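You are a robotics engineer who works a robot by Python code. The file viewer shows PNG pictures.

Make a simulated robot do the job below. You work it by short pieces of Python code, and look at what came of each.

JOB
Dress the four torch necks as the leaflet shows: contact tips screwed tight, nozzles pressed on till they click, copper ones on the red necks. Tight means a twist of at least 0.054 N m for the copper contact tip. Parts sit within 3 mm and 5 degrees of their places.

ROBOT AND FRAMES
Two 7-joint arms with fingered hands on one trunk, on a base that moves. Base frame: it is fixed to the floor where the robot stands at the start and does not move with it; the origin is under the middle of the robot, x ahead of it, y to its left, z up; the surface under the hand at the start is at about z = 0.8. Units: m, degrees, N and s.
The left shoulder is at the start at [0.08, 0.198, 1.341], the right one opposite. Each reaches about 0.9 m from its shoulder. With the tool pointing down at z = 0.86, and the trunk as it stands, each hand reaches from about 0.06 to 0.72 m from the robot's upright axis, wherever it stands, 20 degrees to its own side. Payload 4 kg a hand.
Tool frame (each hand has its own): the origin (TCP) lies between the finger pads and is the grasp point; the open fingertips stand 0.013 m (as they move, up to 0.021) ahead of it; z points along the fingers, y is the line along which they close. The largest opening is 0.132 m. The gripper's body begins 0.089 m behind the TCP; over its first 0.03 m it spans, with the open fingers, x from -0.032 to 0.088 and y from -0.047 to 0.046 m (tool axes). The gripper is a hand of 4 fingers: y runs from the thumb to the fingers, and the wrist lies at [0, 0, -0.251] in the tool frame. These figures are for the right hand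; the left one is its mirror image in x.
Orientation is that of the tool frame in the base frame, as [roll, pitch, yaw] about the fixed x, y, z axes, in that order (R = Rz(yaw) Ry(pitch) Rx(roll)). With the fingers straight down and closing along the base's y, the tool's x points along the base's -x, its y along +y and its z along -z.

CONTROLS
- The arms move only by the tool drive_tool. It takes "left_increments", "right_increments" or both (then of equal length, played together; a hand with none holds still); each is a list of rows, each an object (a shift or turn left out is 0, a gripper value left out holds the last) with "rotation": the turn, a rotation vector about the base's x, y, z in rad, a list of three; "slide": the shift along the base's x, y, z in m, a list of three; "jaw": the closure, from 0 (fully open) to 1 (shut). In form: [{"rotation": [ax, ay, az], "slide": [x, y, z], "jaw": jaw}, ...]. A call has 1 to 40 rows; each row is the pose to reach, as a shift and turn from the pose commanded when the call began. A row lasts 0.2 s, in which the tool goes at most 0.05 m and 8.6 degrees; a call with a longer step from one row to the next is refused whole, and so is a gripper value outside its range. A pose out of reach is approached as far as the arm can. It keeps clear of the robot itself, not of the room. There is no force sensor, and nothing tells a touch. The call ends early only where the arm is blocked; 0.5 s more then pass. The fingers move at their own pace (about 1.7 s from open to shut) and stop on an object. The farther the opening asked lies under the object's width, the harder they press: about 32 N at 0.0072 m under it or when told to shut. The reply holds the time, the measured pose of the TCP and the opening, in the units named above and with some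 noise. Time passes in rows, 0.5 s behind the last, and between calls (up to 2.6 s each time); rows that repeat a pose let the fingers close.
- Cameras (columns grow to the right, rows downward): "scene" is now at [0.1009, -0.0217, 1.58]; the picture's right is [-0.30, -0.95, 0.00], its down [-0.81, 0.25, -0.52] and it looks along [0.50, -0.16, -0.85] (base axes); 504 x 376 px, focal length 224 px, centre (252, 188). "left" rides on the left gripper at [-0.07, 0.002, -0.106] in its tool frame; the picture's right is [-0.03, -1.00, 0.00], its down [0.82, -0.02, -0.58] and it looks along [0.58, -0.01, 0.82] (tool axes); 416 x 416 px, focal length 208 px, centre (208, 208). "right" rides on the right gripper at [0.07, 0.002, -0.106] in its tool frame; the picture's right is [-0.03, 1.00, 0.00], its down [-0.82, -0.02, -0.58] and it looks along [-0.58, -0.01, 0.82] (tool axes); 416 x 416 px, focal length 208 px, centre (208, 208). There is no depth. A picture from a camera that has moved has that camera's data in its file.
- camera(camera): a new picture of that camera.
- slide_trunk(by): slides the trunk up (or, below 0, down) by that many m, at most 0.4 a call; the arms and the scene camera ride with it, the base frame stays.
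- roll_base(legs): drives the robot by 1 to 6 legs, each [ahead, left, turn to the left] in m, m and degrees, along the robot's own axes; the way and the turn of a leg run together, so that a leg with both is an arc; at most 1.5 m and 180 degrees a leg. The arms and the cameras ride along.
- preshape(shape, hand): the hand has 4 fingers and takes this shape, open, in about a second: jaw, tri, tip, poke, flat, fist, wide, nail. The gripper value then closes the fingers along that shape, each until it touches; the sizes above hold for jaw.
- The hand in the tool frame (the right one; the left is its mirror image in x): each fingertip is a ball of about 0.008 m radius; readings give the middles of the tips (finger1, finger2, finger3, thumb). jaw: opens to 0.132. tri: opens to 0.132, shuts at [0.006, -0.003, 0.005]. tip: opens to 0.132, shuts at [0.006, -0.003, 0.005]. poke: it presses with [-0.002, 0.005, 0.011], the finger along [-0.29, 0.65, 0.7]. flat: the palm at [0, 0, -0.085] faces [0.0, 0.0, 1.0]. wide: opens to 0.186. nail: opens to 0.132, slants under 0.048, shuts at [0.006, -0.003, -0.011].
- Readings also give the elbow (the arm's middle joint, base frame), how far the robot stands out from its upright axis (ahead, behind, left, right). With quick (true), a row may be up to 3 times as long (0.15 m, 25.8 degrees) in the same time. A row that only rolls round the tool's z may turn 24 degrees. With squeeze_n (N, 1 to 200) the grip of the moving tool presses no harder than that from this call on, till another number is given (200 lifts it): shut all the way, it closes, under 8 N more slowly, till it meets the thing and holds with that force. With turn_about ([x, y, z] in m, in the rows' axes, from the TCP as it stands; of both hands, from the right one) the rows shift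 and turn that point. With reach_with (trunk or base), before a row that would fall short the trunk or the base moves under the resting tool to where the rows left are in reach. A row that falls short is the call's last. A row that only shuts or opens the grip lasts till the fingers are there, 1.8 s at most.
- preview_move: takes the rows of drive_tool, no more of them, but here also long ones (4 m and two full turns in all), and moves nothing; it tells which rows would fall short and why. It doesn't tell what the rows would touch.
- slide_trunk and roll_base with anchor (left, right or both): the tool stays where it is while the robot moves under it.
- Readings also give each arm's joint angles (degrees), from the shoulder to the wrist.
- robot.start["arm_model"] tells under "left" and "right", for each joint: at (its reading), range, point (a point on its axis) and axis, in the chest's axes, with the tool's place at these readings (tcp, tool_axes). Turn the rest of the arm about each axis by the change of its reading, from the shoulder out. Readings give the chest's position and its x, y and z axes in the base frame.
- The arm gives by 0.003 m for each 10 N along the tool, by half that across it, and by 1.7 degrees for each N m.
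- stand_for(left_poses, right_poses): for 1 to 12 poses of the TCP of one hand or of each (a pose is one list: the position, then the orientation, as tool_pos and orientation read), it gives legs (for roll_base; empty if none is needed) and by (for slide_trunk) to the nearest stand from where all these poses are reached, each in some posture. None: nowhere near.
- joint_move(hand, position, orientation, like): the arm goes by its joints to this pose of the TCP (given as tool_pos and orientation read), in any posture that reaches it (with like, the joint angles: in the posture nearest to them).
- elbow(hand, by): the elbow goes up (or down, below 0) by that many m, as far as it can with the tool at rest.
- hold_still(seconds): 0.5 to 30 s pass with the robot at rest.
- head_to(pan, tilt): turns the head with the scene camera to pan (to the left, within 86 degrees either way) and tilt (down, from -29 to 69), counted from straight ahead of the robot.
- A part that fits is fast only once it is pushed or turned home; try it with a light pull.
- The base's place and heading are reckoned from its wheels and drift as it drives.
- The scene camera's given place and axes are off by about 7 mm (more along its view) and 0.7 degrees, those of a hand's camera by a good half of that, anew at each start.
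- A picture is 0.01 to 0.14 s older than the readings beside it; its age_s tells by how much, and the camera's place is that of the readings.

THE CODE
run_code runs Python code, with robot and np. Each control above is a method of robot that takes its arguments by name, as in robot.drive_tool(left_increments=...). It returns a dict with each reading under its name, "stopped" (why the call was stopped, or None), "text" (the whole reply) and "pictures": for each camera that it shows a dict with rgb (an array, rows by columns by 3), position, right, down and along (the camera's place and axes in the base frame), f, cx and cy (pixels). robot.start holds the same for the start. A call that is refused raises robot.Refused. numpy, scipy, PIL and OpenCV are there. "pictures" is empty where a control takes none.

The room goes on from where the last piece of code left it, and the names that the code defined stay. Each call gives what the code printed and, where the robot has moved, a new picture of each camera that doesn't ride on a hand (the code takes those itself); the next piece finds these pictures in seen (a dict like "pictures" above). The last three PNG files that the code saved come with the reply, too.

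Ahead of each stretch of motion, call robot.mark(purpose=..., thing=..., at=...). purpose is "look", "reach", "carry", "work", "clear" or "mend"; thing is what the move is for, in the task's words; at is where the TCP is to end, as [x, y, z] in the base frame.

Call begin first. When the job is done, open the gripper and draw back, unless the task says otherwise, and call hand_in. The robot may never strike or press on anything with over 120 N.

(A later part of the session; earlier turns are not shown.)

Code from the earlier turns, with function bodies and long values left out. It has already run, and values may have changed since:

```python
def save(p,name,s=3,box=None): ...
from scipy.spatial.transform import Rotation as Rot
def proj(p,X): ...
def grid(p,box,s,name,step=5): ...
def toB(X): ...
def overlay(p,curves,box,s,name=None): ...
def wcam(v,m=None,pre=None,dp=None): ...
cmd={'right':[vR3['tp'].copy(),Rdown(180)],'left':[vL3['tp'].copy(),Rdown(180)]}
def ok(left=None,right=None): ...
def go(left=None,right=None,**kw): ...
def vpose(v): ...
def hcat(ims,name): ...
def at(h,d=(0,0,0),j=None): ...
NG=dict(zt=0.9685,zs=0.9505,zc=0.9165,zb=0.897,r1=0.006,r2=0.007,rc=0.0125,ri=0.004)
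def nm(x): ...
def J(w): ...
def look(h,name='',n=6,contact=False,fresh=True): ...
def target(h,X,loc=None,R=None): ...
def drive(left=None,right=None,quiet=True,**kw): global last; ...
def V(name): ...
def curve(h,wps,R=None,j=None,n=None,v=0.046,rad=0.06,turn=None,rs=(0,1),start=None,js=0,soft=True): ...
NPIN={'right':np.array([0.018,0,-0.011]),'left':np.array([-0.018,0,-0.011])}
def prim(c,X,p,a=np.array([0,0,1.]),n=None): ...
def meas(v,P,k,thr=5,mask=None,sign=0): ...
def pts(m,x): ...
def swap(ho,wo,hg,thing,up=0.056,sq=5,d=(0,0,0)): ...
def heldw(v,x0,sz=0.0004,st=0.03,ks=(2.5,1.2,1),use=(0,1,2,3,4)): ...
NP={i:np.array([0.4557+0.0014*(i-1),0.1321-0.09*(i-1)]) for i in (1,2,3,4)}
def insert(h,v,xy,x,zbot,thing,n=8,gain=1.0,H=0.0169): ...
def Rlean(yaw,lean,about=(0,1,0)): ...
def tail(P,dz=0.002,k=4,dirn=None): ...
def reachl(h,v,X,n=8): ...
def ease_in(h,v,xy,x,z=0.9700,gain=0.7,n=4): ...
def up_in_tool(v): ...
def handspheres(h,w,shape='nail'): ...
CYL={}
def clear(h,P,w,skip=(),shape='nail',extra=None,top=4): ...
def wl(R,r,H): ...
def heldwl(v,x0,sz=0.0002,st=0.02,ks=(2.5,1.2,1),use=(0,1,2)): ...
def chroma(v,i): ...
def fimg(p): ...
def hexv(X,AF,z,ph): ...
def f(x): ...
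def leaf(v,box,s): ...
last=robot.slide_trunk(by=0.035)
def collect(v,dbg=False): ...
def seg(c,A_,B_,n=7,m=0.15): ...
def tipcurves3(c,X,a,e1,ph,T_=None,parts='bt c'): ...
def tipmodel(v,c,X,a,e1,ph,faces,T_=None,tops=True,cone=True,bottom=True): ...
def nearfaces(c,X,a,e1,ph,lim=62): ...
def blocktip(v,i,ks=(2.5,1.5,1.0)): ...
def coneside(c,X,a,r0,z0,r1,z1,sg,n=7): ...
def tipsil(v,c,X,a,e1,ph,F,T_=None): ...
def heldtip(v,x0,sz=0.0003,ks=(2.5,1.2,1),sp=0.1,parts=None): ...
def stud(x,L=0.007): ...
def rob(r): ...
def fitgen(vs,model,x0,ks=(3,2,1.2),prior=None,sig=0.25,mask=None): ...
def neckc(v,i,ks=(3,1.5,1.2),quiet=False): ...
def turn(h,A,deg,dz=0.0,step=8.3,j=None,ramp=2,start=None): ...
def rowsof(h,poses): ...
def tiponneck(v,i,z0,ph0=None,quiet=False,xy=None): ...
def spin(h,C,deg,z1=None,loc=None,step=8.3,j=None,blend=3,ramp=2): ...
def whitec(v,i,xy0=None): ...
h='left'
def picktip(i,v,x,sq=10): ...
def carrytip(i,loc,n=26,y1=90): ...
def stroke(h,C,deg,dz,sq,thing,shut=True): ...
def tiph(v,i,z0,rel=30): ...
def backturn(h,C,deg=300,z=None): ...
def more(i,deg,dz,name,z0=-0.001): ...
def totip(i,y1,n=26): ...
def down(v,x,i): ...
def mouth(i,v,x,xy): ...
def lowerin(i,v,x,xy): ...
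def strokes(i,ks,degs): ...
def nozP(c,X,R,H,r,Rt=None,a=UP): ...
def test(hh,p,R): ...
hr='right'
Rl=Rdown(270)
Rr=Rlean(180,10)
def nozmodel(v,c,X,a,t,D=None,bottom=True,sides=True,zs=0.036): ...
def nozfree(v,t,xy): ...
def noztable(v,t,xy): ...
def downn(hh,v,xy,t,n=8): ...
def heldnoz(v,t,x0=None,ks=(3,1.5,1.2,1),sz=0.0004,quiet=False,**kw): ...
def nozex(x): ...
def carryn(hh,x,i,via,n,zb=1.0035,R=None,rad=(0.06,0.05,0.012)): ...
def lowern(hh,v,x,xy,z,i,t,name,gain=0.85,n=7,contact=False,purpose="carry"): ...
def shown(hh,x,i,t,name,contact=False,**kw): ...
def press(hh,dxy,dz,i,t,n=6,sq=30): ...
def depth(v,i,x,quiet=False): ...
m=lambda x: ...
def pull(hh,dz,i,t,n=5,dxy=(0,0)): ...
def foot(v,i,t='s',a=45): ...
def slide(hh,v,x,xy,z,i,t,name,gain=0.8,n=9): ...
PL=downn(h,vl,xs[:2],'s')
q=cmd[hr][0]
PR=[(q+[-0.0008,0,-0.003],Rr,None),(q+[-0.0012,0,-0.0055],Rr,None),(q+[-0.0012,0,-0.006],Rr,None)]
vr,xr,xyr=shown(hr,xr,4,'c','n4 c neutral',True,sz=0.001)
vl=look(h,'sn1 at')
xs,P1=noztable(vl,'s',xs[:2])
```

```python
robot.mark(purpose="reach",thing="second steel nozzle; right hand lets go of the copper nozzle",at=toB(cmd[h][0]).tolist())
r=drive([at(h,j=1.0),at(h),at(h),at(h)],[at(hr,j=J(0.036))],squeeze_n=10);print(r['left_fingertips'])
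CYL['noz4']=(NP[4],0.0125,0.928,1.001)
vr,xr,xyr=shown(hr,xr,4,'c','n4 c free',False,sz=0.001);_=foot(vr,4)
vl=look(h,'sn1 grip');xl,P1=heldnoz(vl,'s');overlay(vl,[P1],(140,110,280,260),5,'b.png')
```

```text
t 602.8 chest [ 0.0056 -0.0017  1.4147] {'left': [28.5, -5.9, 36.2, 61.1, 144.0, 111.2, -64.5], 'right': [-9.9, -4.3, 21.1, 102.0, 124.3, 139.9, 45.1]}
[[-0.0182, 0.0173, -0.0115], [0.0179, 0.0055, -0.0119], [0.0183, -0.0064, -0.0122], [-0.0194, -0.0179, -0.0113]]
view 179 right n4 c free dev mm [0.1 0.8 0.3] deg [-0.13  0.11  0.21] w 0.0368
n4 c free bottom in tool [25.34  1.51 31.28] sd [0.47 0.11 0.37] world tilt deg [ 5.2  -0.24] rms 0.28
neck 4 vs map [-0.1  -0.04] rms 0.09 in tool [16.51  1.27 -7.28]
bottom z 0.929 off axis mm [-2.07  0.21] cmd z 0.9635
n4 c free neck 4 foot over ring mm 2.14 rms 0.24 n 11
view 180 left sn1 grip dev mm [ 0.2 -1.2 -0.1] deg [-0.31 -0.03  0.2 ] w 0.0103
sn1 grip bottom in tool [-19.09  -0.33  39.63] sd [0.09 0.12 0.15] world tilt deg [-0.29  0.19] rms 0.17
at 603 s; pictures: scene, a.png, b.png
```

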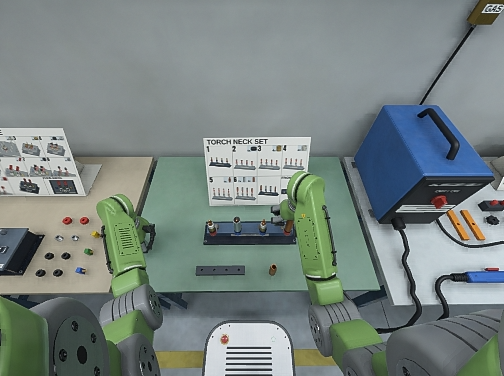

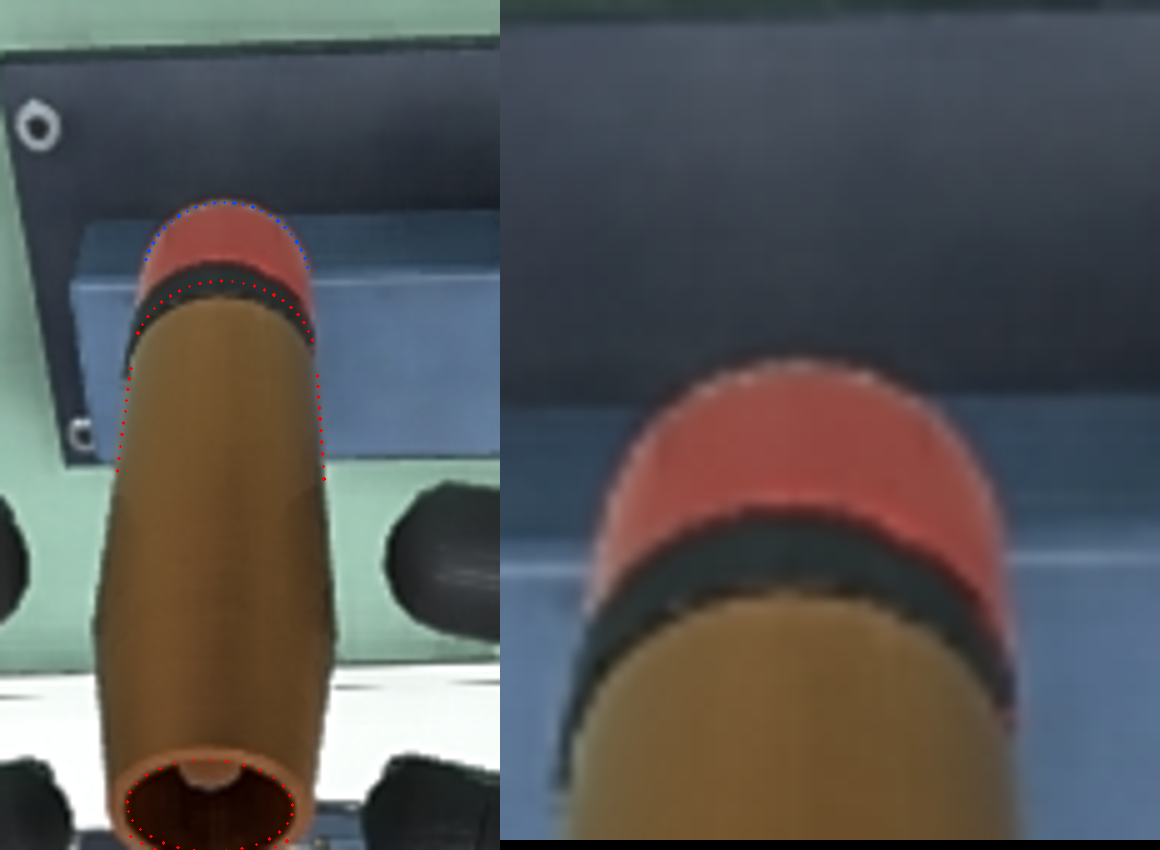

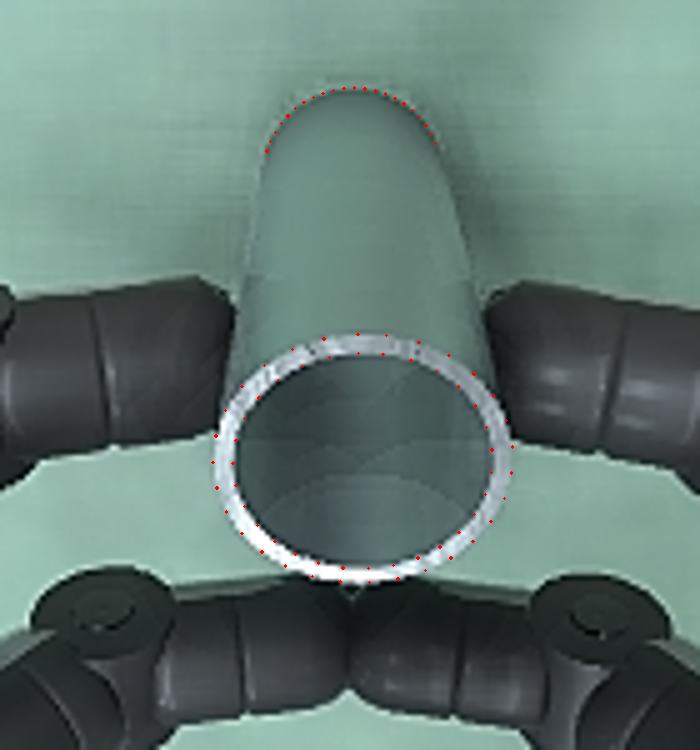

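```python
def levels(v,i,specs,a=40):
    c=wcam(v);vc=chroma(v,i)
    m=lambda x:[(vc,prim(c,np.r_[x,0],('arc',NG['rc'],NG['zb'],-72,72),n=24),-1)]
    q,sd,e,E=fitgen(None,m,NP[i],ks=(4,2,1.2));out=[pts(m,q)];res=[]
    for r_,z_,sg,thr in specs:
        z=z_
        for k in (2.5,1.5,1.2):
            P=prim(c,np.r_[q,0],('arc',r_,z,-a,a),n=24);P1=prim(c,np.r_[q,0],('arc',r_,z+0.001,-a,a),n=24)
            Q,N,w=meas(v,P,k,thr=thr,sign=sg)
            if w.sum()<4: break
            z+=0.001*np.median((((Q-P)*N).sum(1)/((P1-P)*N).sum(1))[w])
        res.append((round(z,4),int(w.sum())));out.append(prim(c,np.r_[q,0],('arc',r_,z,-a,a),n=12))
    d=c['position']-np.r_[q,0.928];print(v['name'],i,res,'view angle',round(np.degrees(np.arctan2(np.linalg.norm(d[:2])-0.0125,d[2])),1),'az',round(np.degrees(np.arctan2(d[1],d[0]))))
    return out
ims=[]
for n,i,box in (('n4 c brass',4,(185,100,230,150)),('n4 c mouth',4,(185,85,230,135)),('n4 c free',4,(185,105,230,155))):
    o=levels(V(n),i,[(0.013,0.920,1,3),(0.013,0.9283,-1,1)]);ims.append(overlay(V(n),o,box,11))
hcat(ims,'a.png')
w=V('n4 c free');print(proj(wcam(w),np.array([np.r_[NP[3],0.928]])))
o=levels(w,3,[(0.013,0.920,1,3),(0.013,0.9283,-1,1)]);o2=levels(V('n4 hover c4'),3,[(0.013,0.920,1,3),(0.013,0.9283,-1,1)]);o3=levels(V('n4 hover c4'),2,[(0.013,0.920,1,3),(0.01224,0.9293,-1,3)])
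hcat([overlay(w,o,(300,100,380,190),9),overlay(V('n4 hover c4'),o2,(270,65,340,145),9)],'b.png')
```

```text
n4 c brass 4 [(np.float64(0.9212), 21), (np.float64(0.93), 21)] view angle 22.2 az 177
n4 c mouth 4 [(np.float64(0.9216), 18), (np.float64(0.9304), 16)] view angle 18.2 az 176
n4 c free 4 [(np.float64(0.9212), 23), (np.float64(0.9322), 20)] view angle 23.9 az 176
[[339.4777 141.8432]]
n4 c free 3 [(np.float64(0.9202), 23), (np.float64(0.9289), 19)] view angle 36.8 az -129
n4 hover c4 3 [(np.float64(0.92), 23), (np.float64(0.9287), 18)] view angle 24.8 az -129
n4 hover c4 2 [(np.float64(0.9203), 23), (np.float64(0.9299), 21)] view angle 40.3 az -111
at 603 s; pictures: a.png, b.png
```

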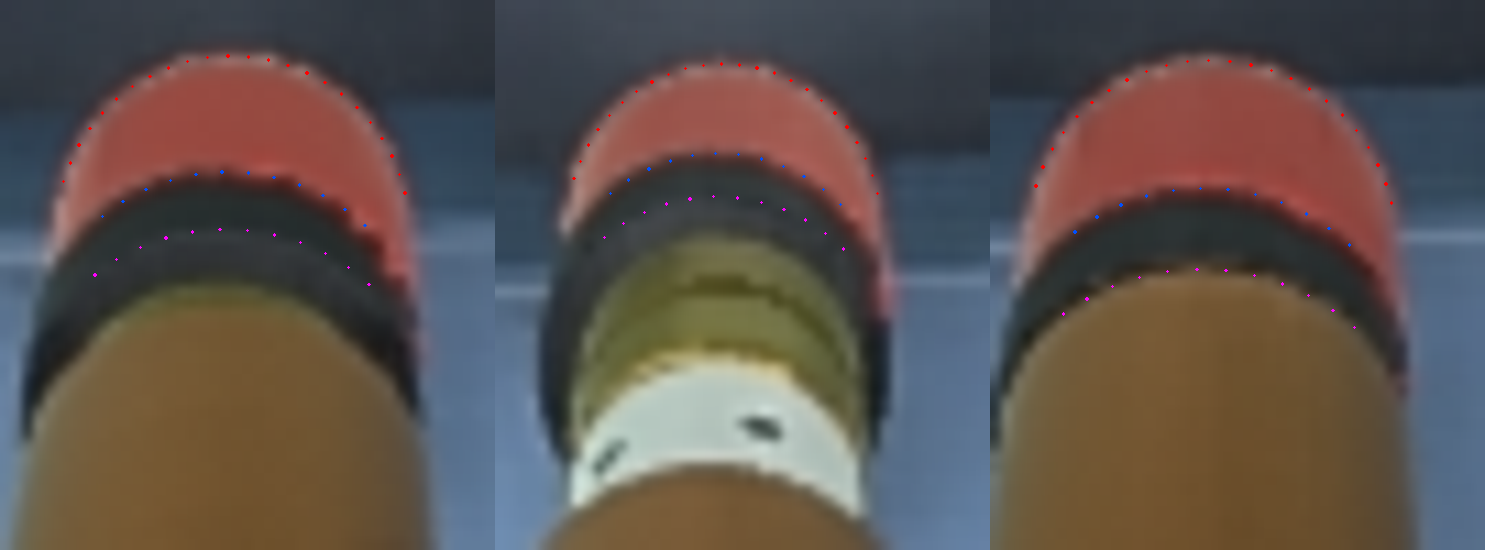

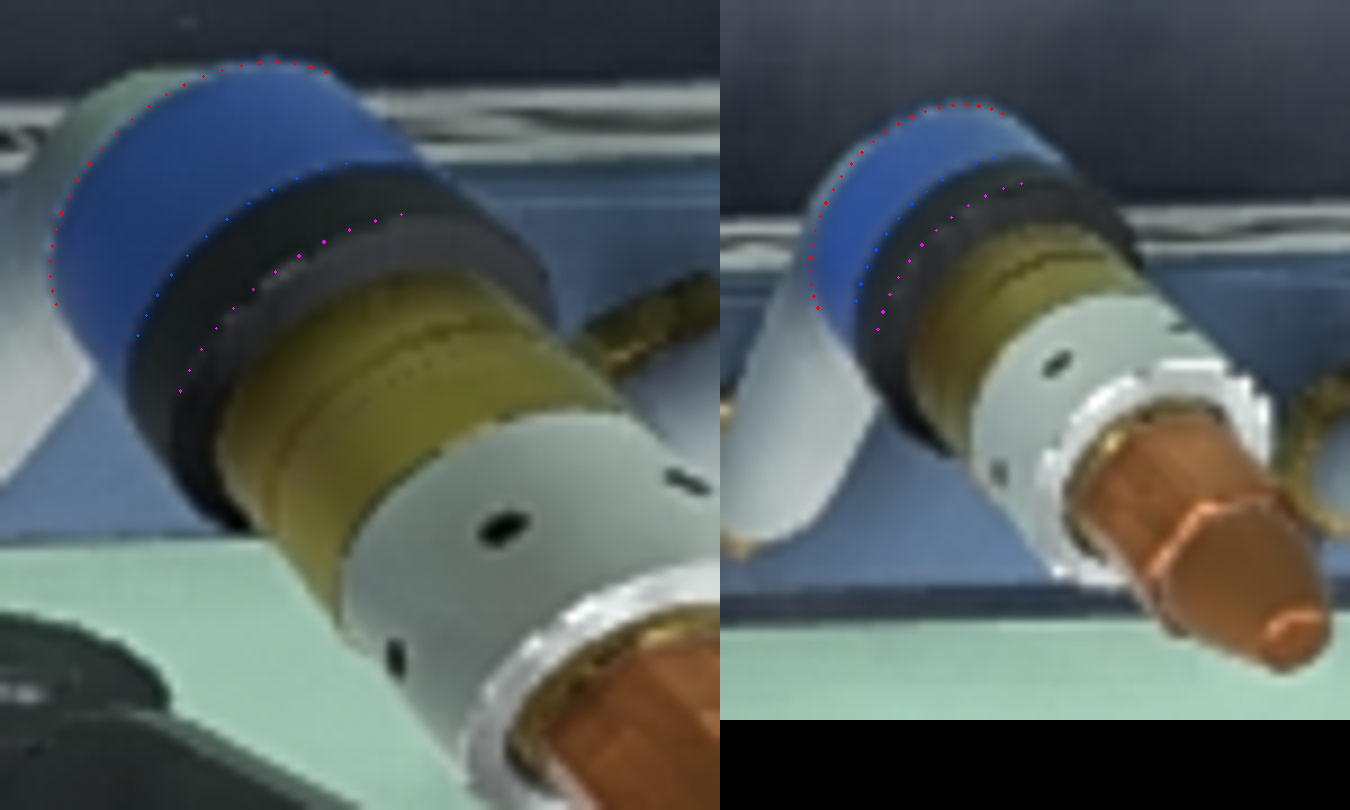

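```python
PL=carryn(h,xl,3,[np.array([0.43,0.27,1.015]),np.array([0.42,0.02,1.025])],28,rad=(0.06,0.08,0.04,0.012))
Rr2=Rot.from_rotvec([0,0,np.radians(55)]).as_matrix()@Rr;q=cmd[hr][0]
PR=curve(hr,[q+[0,0,0.06],[0.44,-0.24,1.03],[0.42,-0.33,1.01]],R=Rr2,rad=[0.02,0.06],n=17,rs=(0.25,1))
c1=clear(h,PL,0.024,extra=nozex(xl),skip=('sn1','table','tip3'),top=5);c2=clear(hr,PR,0.036)
print(max(np.linalg.norm(a[0]-b[0]) for a,b in zip(PL[1:],PL[:-1])),max(np.degrees(Rot.from_matrix(a[1]@b[1].T).magnitude()) for a,b in zip(PR[1:],PR[:-1])))
print(ok(PL,PR),np.round([np.linalg.norm(a[0]-b[0]) for a,b in zip(PL,PR+[PR[-1]]*11)],2))
```

```text
clear left [('noz2', np.float64(26.7), 17), ('tip1', np.float64(27.0), 13), ('stack3', np.float64(30.0), 27), ('tip2', np.float64(31.9), 17), ('stack1', np.float64(50.4), 13)]
clear right [('noz4', np.float64(3.4), 0), ('stack4', np.float64(6.0), 0), ('tip4', np.float64(9.3), 0), ('tip3', np.float64(16.4), 0)]
0.03709420014503705 6.389361658773371
True [0.55 0.55 0.55 0.55 0.56 0.56 0.56 0.55 0.54 0.53 0.51 0.48 0.46 0.43 0.41 0.38 0.36 0.34 0.32 0.3  0.29 0.28 0.28 0.27 0.27 0.27 0.27 0.27]
at 603 s; pictures: scene
```

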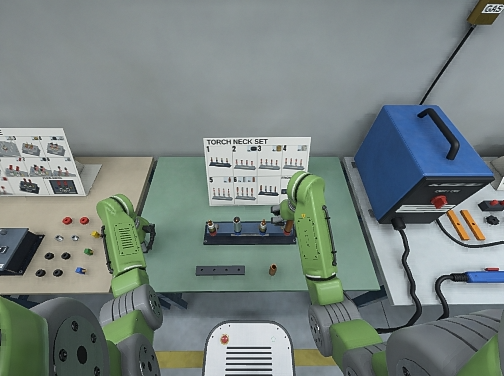

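```python
robot.mark(purpose="carry",thing="steel nozzle to blue neck 3 (right hand draws back)",at=toB(PL[-1][0]).tolist())
go(PL,PR);CYL.pop('sn1')
vl,xl,xyl=shown(h,xl,3,'s','n3 hover s')
vr=look(hr,'rest1',n=10);save(vr,'b.png',2)
```

```text
t 609.5 chest [ 0.0043 -0.0045  1.4153] {'left': [-34.9, 1.7, 56.4, 58.8, 110.4, 158.9, -34.5], 'right': [27.8, -24.3, 62.0, 79.5, 124.6, 155.4, -54.0]}
view 181 left n3 hover s dev mm [-0.7 -0.1  0.3] deg [-0.26 -0.01  0.24] w 0.009
n3 hover s bottom in tool [-19.08  -0.18  40.07] sd [0.11 0.12 0.16] world tilt deg [-0.29  0.27] rms 0.21
neck 3 vs map [-0.13 -0.14] rms 0.27 in tool [-19.01  -0.57  74.77]
bottom z 1.0032 off axis mm [-0.43  0.08] cmd z 1.0413
view 182 right rest1 dev mm [-0.2  1.8  0.7] deg [ 0.12  0.23 -0.26] w 0.0368
at 609 s; pictures: scene, a.png, b.png
```

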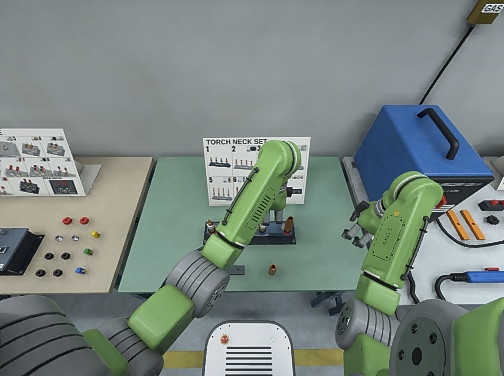

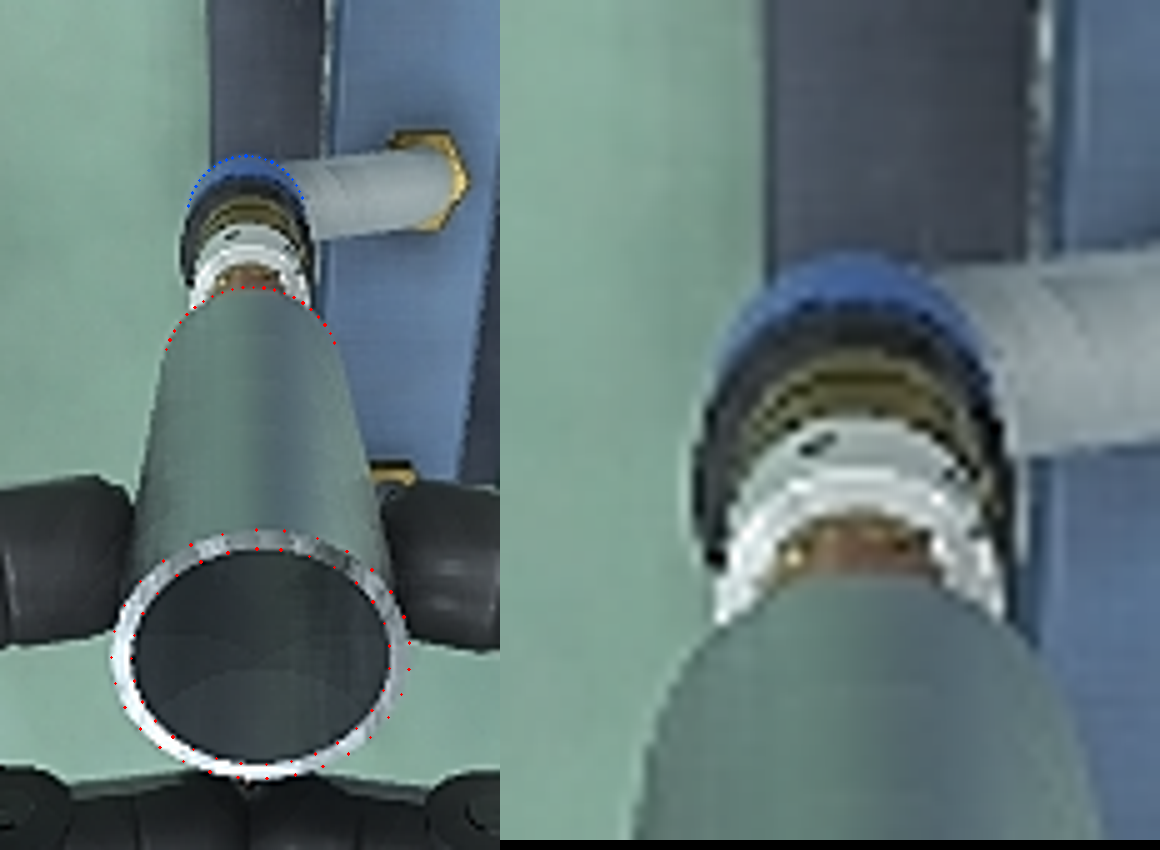

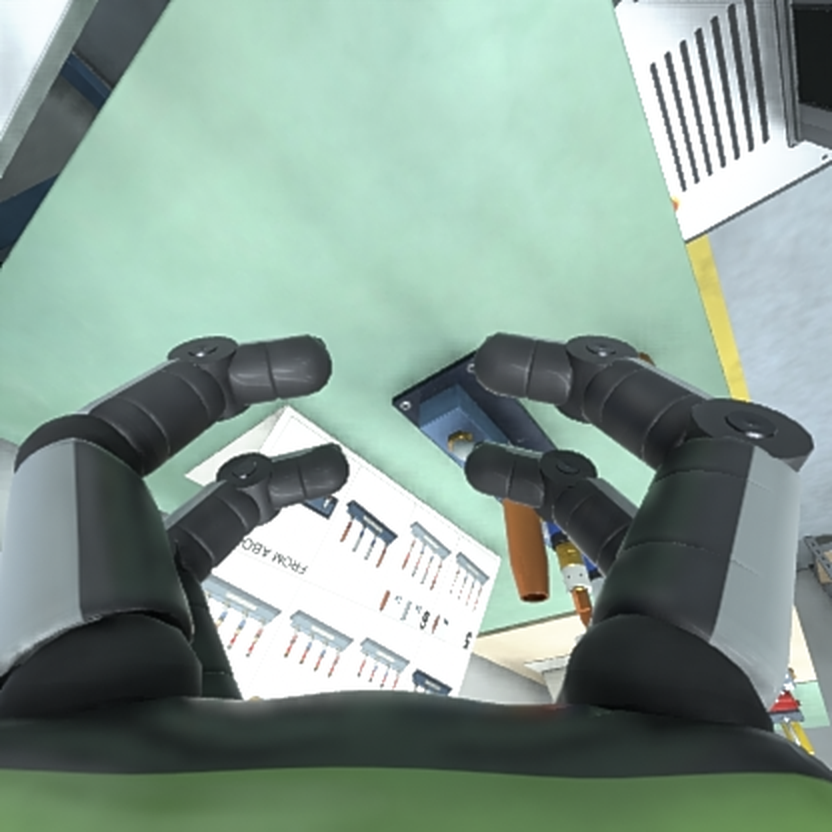

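```python
vl,xl,xyl=lowern(h,vl,xl,xyl,0.970,3,'s','n3 s mouth')
```

```text
d [  0.37  -0.07 -33.2 ]
t 611.2 chest [ 0.0044 -0.0047  1.4153] {'left': [-34.9, 3.8, 46.5, 64.3, 116.4, 152.1, -28.5]}
view 183 left n3 s mouth dev mm [-0.2 -1.2  0.3] deg [-0.28 -0.02  0.25] w 0.0088
n3 s mouth bottom in tool [-19.51  -0.69  40.28] sd [0.16 0.15 0.16] world tilt deg [-1.12 -0.13] rms 0.29
neck 3 vs map [-0.32  0.04] rms 0.21 in tool [-19.89   0.27  41.58]
bottom z 0.9698 off axis mm [ 0.97 -0.38] cmd z 1.0081
at 611 s; pictures: scene, a.png
```

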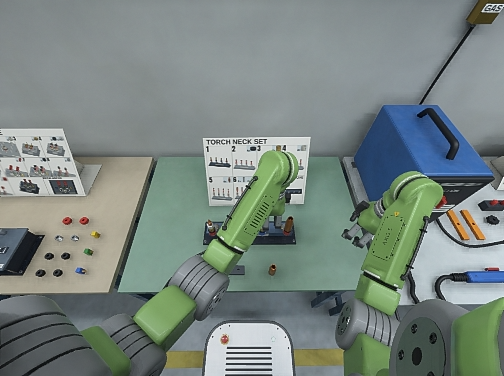

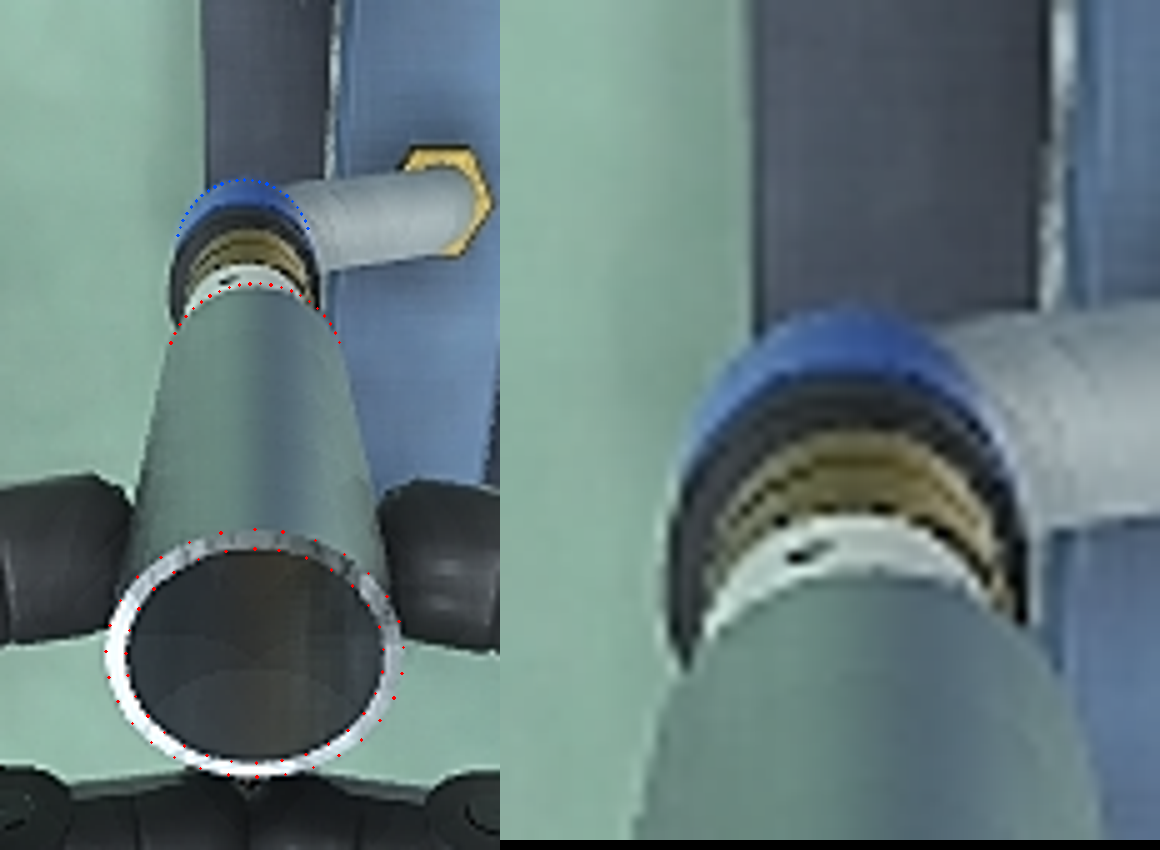

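```python
x2,P1=heldnoz(vl,'s',xl+[0,0.0008,0,0,0.012],ks=(1.5,1.2,1))
xl=(x2+xl)/2 if abs(x2[1]-xl[1])>0.0002 else xl+[0,0.0005,0,0,0.008]
print(xl)
vl,xl,xyl=slide(h,vl,xl,xyl,0.938,3,'s','n3 s brass');_=foot(vl,3)
```

```text
n3 s mouth bottom in tool [-19.2   -0.57  40.34] sd [0.12 0.15 0.22] world tilt deg [-1.95  0.21] rms 0.47
[-0.0195 -0.0002  0.0403  0.0027  0.0263]
d [ -0.37   0.3  -31.79] drift [0.69 0.06]
t 613.2 chest [ 0.0041 -0.0046  1.4153] {'left': [-34.8, 5.6, 38.8, 67.1, 122.3, 144.8, -22.6]}
view 184 left n3 s brass dev mm [ 0.9 -0.   1.4] deg [-0.17 -0.03  0.31] w 0.0087
n3 s brass bottom in tool [-20.09   0.04  40.09] sd [0.09 0.12 0.15] world tilt deg [-0.4  -0.92] rms 0.3
neck 3 vs map [-0.04  0.66] rms 0.12 in tool [-19.51   1.19  10.97]
bottom z 0.9394 off axis mm [1.19 0.56] cmd z 0.9763
n3 s brass neck 3 foot over ring mm 9.03 rms 0.6 n 12
at 613 s; pictures: scene, a.png
```

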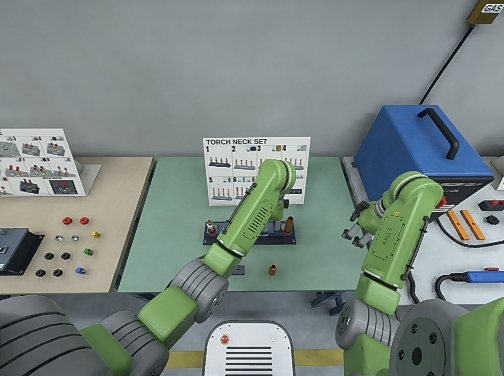

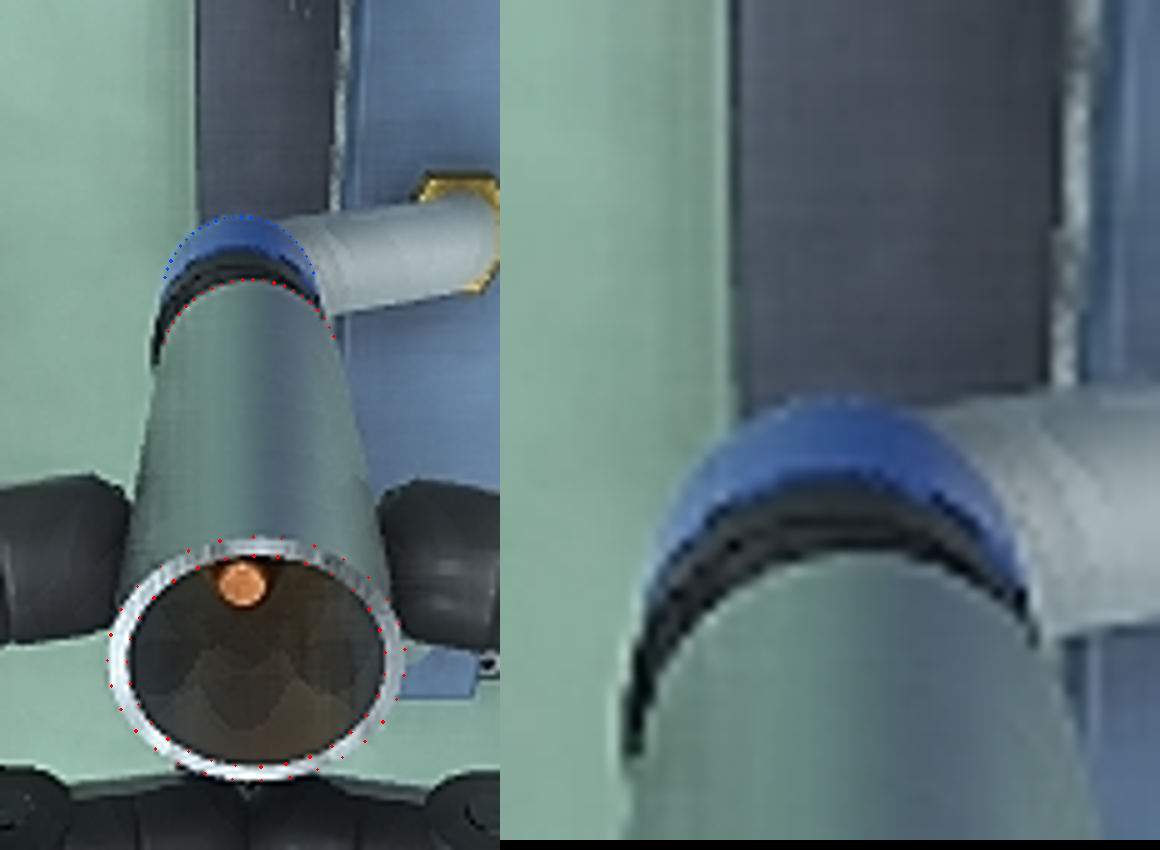

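```python
press(h,[-0.0009,0.0003],0.017,3,'s',n=8)
vl,xl,xyl=shown(h,xl,3,'s','n3 s press',True,sz=0.001);_=foot(vl,3);_=depth(vl,3,xl);print(last['left_fingertips'])
```

```text
t 615.5 chest [ 0.0018 -0.0039  1.4161] {'left': [-34.9, 6.2, 36.3, 67.5, 124.2, 141.8, -20.1]}
view 185 left n3 s press dev mm [2.3 0.4 8.2] deg [ 0.11 -0.31  0.48] w 0.0118
n3 s press bottom in tool [-18.57   0.23  38.47] sd [0.1  0.12 0.17] world tilt deg [-0.17  0.22] rms 0.26
neck 3 vs map [0.34 0.01] rms 0.1 in tool [-18.12   1.26   0.91]
bottom z 0.931 off axis mm [1.28 0.62] cmd z 0.9593
n3 s press neck 3 foot over ring mm 0.08 rms 0.73 n 9
n3 s press tip top z 0.9965 side 0.26 rms 0.56 rim over tip mm 4.6 rim off axis [1.07 0.88]
[[-0.018, 0.0179, -0.0108], [0.0184, 0.0051, -0.0117], [0.0178, -0.0046, -0.0122], [-0.0172, -0.0179, -0.0107]]
at 616 s; pictures: scene, a.png
```

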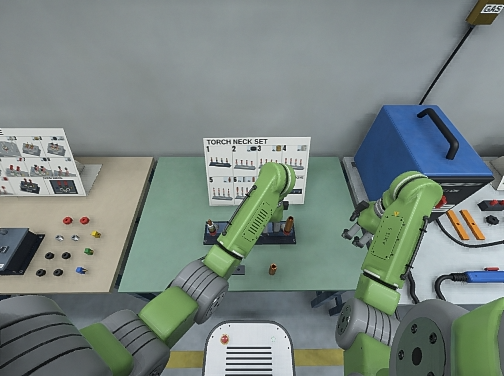

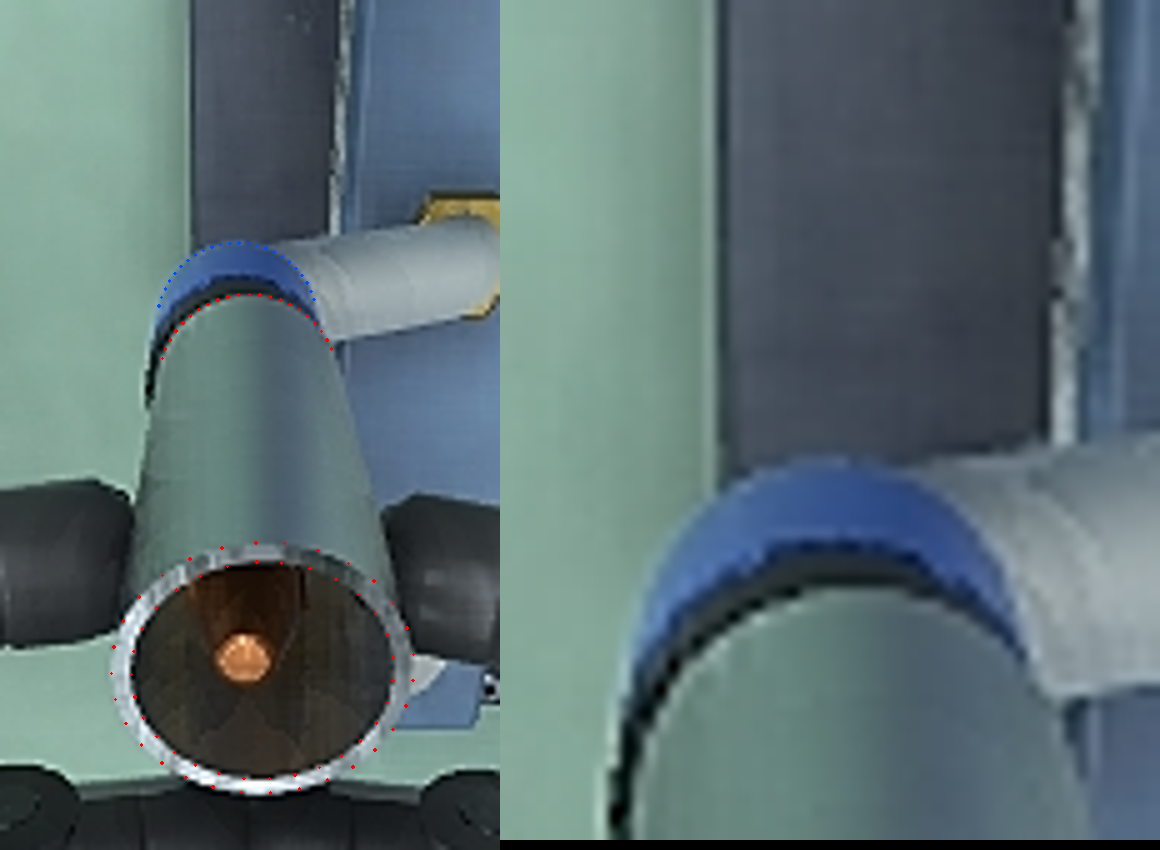

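```python
pull(h,0.0138,3,'s',n=6,dxy=(-0.0004,0))
vl,xl,xyl=shown(h,xl,3,'s','n3 s pull',True,sz=0.001);_=foot(vl,3);_=depth(vl,3,xl);print(last['left_fingertips'])
```

```text
t 617.2 chest [ 0.0054 -0.0054  1.4153] {'left': [-34.8, 5.0, 37.9, 68.0, 123.3, 143.7, -21.6]}
view 186 left n3 s pull dev mm [-0.7  1.  -1.1] deg [-0.28  0.1   0.31] w 0.0111
n3 s pull bottom in tool [-18.36  -1.18  41.12] sd [0.1  0.11 0.17] world tilt deg [-1.35  0.4 ] rms 0.18
neck 3 vs map [-0.51  0.09] rms 0.1 in tool [-17.55  -1.23   5.32]
bottom z 0.9327 off axis mm [-0.08  0.72] cmd z 0.9731
n3 s pull neck 3 foot over ring mm 0.64 rms 0.21 n 15
n3 s pull tip top z 0.9969 side -0.24 rms 0.53 rim over tip mm 5.89 rim off axis [-1.73  1.2 ]
[[-0.0176, 0.0175, -0.0087], [0.0184, 0.0051, -0.0117], [0.0178, -0.0046, -0.0122], [-0.0175, -0.0172, -0.0108]]
at 617 s; pictures: scene, a.png
```

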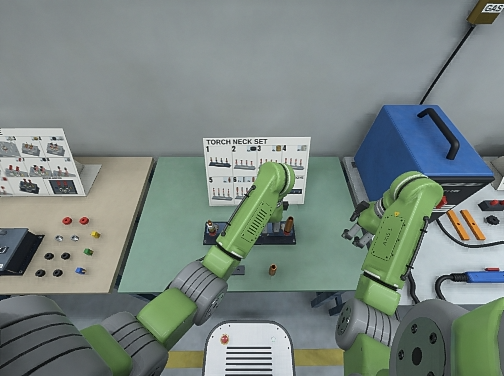

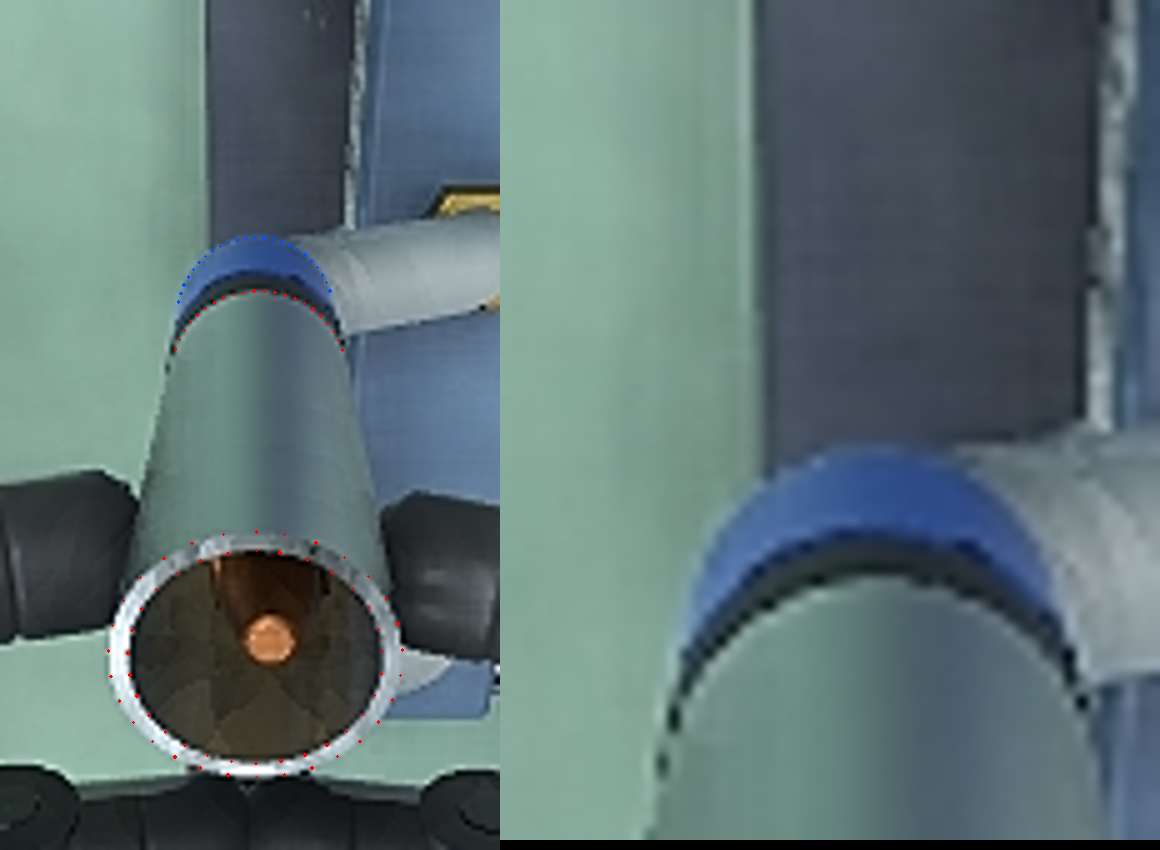

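```python
for n in ('n2 s press1','n2 s press2','n2 s pull','n2 s pull2'):
    w=V(n);xx,_=heldnoz(w,'s',np.array([-0.0188,0.001,0.039,0,0]),sz=0.002,quiet=True);tp,tRm=vpose(w);print(n,'z',round((tp+tRm@xx[:3])[2],4),'in tool',(xx[:3]*1000).round(2),end=' | ');depth(w,2,xx)
pull(h,0.0022,3,'s',n=3,dxy=(0.0006,-0.0003))
vl,xl,xyl=shown(h,xl,3,'s','n3 s pull2',True,sz=0.001);_=foot(vl,3);_=depth(vl,3,xl);print(last['left_fingertips'])
hcat([grid(V(n),(170,105,250,235),6,None) for n in ('n3 s press','n3 s pull','n3 s pull2')],'a.png')
```

```text
n2 s press1 z 0.931 in tool [-19.33   0.97  38.58] | n2 s press1 tip top z 0.9963 side -0.11 rms 0.56 rim over tip mm 4.81 rim off axis [ 0.02 -0.3 ]
n2 s press2 z 0.9316 in tool [-18.72   1.52  37.3 ] | n2 s press2 tip top z 0.9964 side 0.61 rms 0.45 rim over tip mm 5.35 rim off axis [0.4  1.26]
n2 s pull z 0.9307 in tool [-18.32   0.25  39.9 ] | n2 s pull tip top z 0.9962 side 0.7 rms 0.4 rim over tip mm 4.62 rim off axis [-0.13  1.07]
n2 s pull2 z 0.9319 in tool [-18.67  -0.08  40.17] | n2 s pull2 tip top z 0.9966 side -0.15 rms 0.38 rim over tip mm 5.38 rim off axis [-0.76  1.52]
t 617.9 chest [ 0.0056 -0.0056  1.4153] {'left': [-34.8, 5.2, 38.0, 67.8, 123.3, 143.9, -21.8]}
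view 187 left n3 s pull2 dev mm [-0.8 -0.4 -3.7] deg [-0.35  0.16  0.16] w 0.011
n3 s pull2 bottom in tool [-19.62  -0.22  41.47] sd [0.1  0.12 0.17] world tilt deg [-0.35 -1.18] rms 0.17
neck 3 vs map [-1.   -0.11] rms 0.09 in tool [-19.08  -0.21   4.82]
bottom z 0.9319 off axis mm [-0.06  0.4 ] cmd z 0.9753
n3 s pull2 neck 3 foot over ring mm 1.2 rms 0.15 n 15
n3 s pull2 tip top z 0.996 side -0.35 rms 0.43 rim over tip mm 5.89 rim off axis [-0.49 -1.04]
[[-0.0176, 0.0175, -0.0087], [0.0184, 0.0051, -0.0117], [0.0178, -0.0046, -0.0122], [-0.0173, -0.0181, -0.0088]]
at 618 s; pictures: scene, a.png
```

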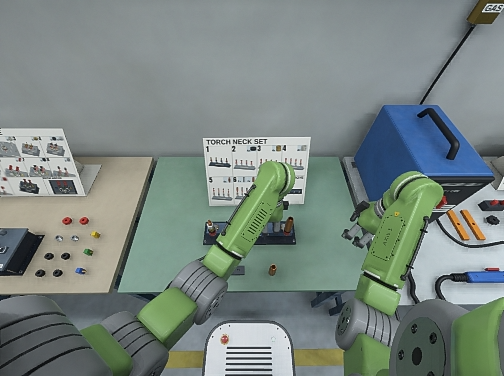

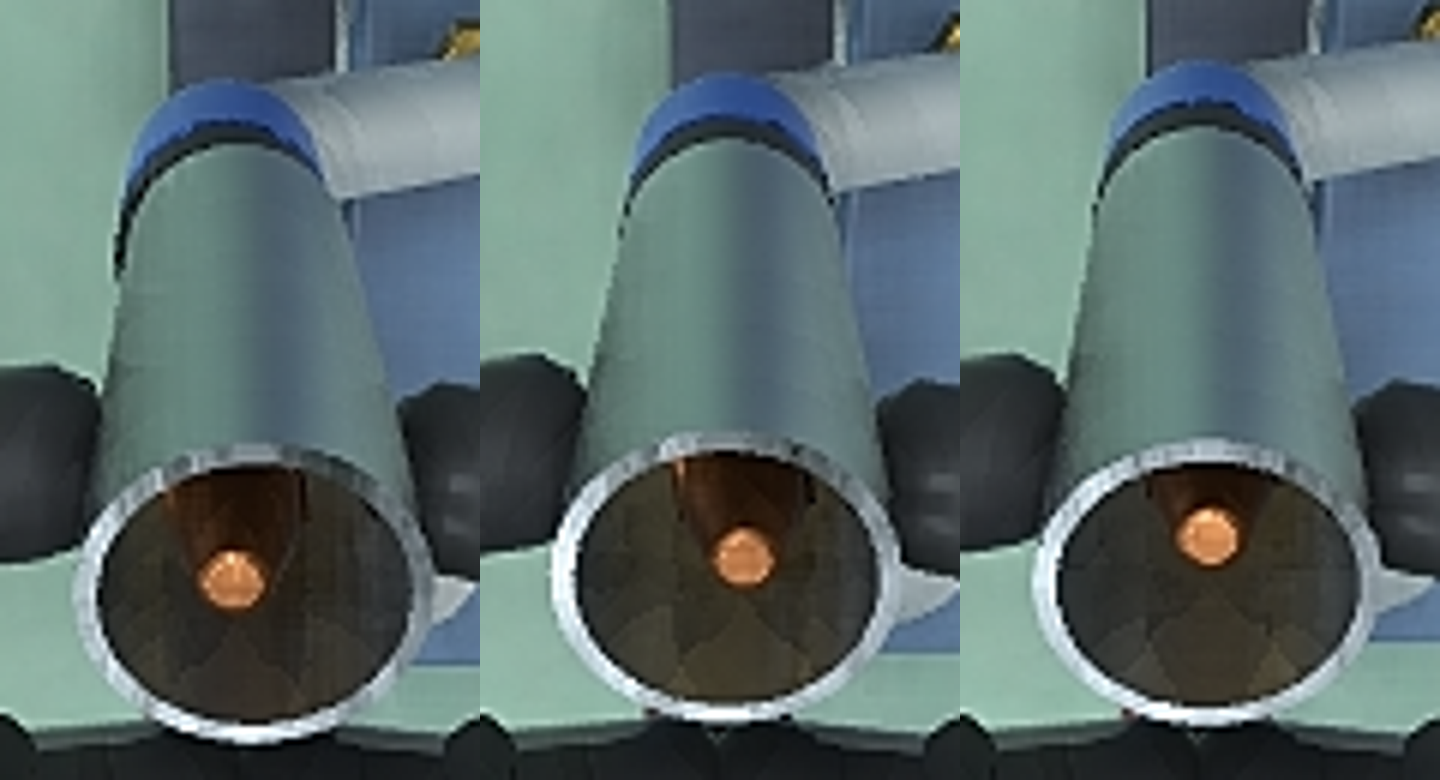

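```python
q=cmd[h][0]
robot.mark(purpose="clear",thing="steel nozzle on neck 3",at=toB(q+[0,0,0.045]).tolist())
go(left=[(q+[0,0.0002,-0.003],Rl,None),(q+[0.0001,0.0004,-0.0055],Rl,None),(q+[0.0001,0.0004,-0.006],Rl,None),(q+[0.0001,0.0004,-0.006],Rl,J(0.036))])
vl,xl,xyl=shown(h,xl,3,'s','n3 s free',False,sz=0.002,ks=(5,3,1.5,1));_=foot(vl,3);_=depth(vl,3,xl)
CYL['noz3']=(NP[3],0.0125,0.928,1.002)
tl=target(h,np.r_[CYL['cn2'][0],0.893],NPIN[h],Rl);p=cmd[h][0]
PL=curve(h,[p+[0,0,0.06],np.r_[tl[:2]+[0.015,0.003],1.02],tl],rad=[0.02,0.07],n=16,soft=False)
c1=clear(h,PL+[(tl-[0,0,0.05],Rl,None)],0.036,top=6);print(ok(PL+[(tl-[0,0,0.05],Rl,None)]),max(np.linalg.norm(a[0]-b[0]) for a,b in zip(PL[1:],PL[:-1])))
```

```text
t 620.0 chest [ 0.0037 -0.0041  1.4152] {'left': [-34.8, 5.6, 37.2, 67.8, 123.8, 142.9, -21.1]}
view 188 left n3 s free dev mm [ 0.1 -0.9  0.7] deg [-0.12 -0.03  0.28] w 0.0352
n3 s free bottom in tool [-19.34  -0.19  38.4 ] sd [0.09 0.12 0.16] world tilt deg [ 0.42 -1.52] rms 0.23
neck 3 vs map [-0.35 -0.17] rms 0.08 in tool [-18.72   0.13   3.06]
bottom z 0.9332 off axis mm [0.36 0.66] cmd z 0.9693
n3 s free neck 3 foot over ring mm 1.76 rms 0.27 n 15
n3 s free tip top z 0.993 side -0.54 rms 0.39 rim over tip mm 10.25 rim off axis [ 0.87 -1.2 ]
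clear left [('noz3', np.float64(4.8), 0), ('cn2', np.float64(5.0), 16), ('tip3', np.float64(10.7), 0), ('stack3', np.float64(12.5), 0), ('noz4', np.float64(26.1), 10), ('stack4', np.float64(31.4), 12)]
True 0.02574339237155469
at 620 s; pictures: scene, a.png
```

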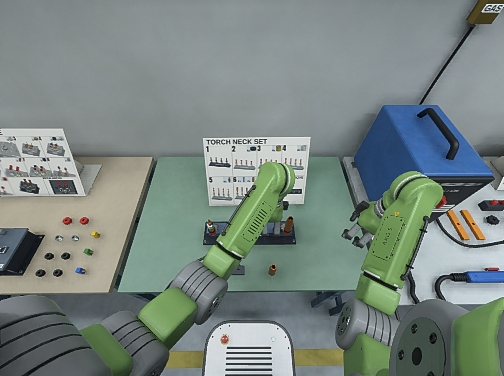

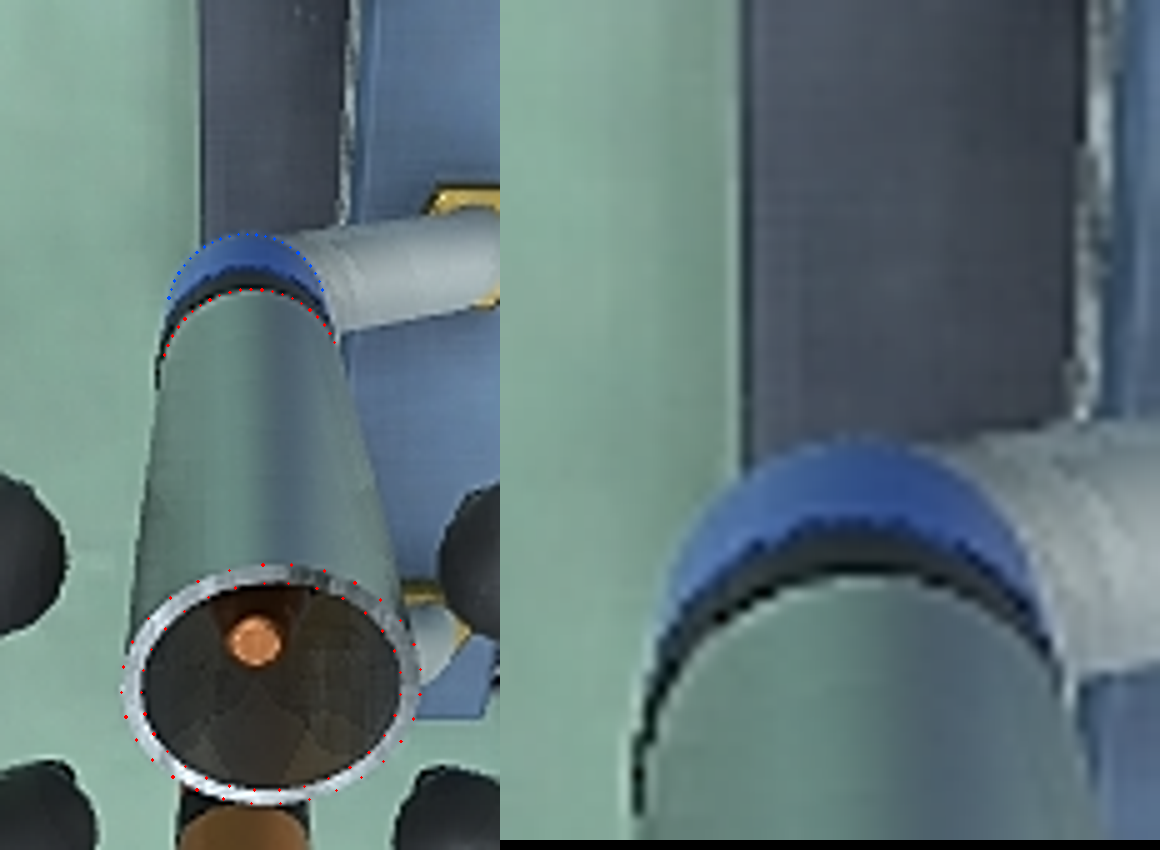

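```python
robot.mark(purpose="work",thing="steel nozzle on neck 3: press home after the pull",at=toB(cmd[h][0]-[0,0,0.007]).tolist())
drive(left=[at(h,j=1.0),at(h),at(h)],squeeze_n=25)
press(h,[-0.0008,0.0012],0.007,3,'s',n=4,sq=25)
vl,xl,xyl=shown(h,xl,3,'s','n3 s press2',True,sz=0.002,ks=(5,3,1.5,1));_=foot(vl,3);_=depth(vl,3,xl)
```

```text
t 621.7 chest [ 0.0036 -0.0042  1.4152] {'left': [-34.8, 5.6, 37.2, 67.8, 123.8, 142.9, -21.1]}
t 622.9 chest [ 0.0032 -0.0042  1.4151] {'left': [-34.9, 5.8, 36.5, 67.9, 124.2, 142.0, -20.5]}
view 189 left n3 s press2 dev mm [ 0.9 -1.7  4.1] deg [-0.08 -0.4   0.1 ] w 0.0092
n3 s press2 bottom in tool [-18.91  -0.21  38.26] sd [0.1  0.13 0.16] world tilt deg [-1.44 -0.93] rms 0.22
neck 3 vs map [-0.2  -0.46] rms 0.12 in tool [-18.47   0.05  -0.23]
bottom z 0.93 off axis mm [0.57 0.47] cmd z 0.9623
n3 s press2 neck 3 foot over ring mm -0.21 rms 0.31 n 15
n3 s press2 tip top z 0.9957 side -0.31 rms 0.57 rim over tip mm 4.4 rim off axis [-1.19 -0.67]
at 623 s; pictures: scene, a.png
```

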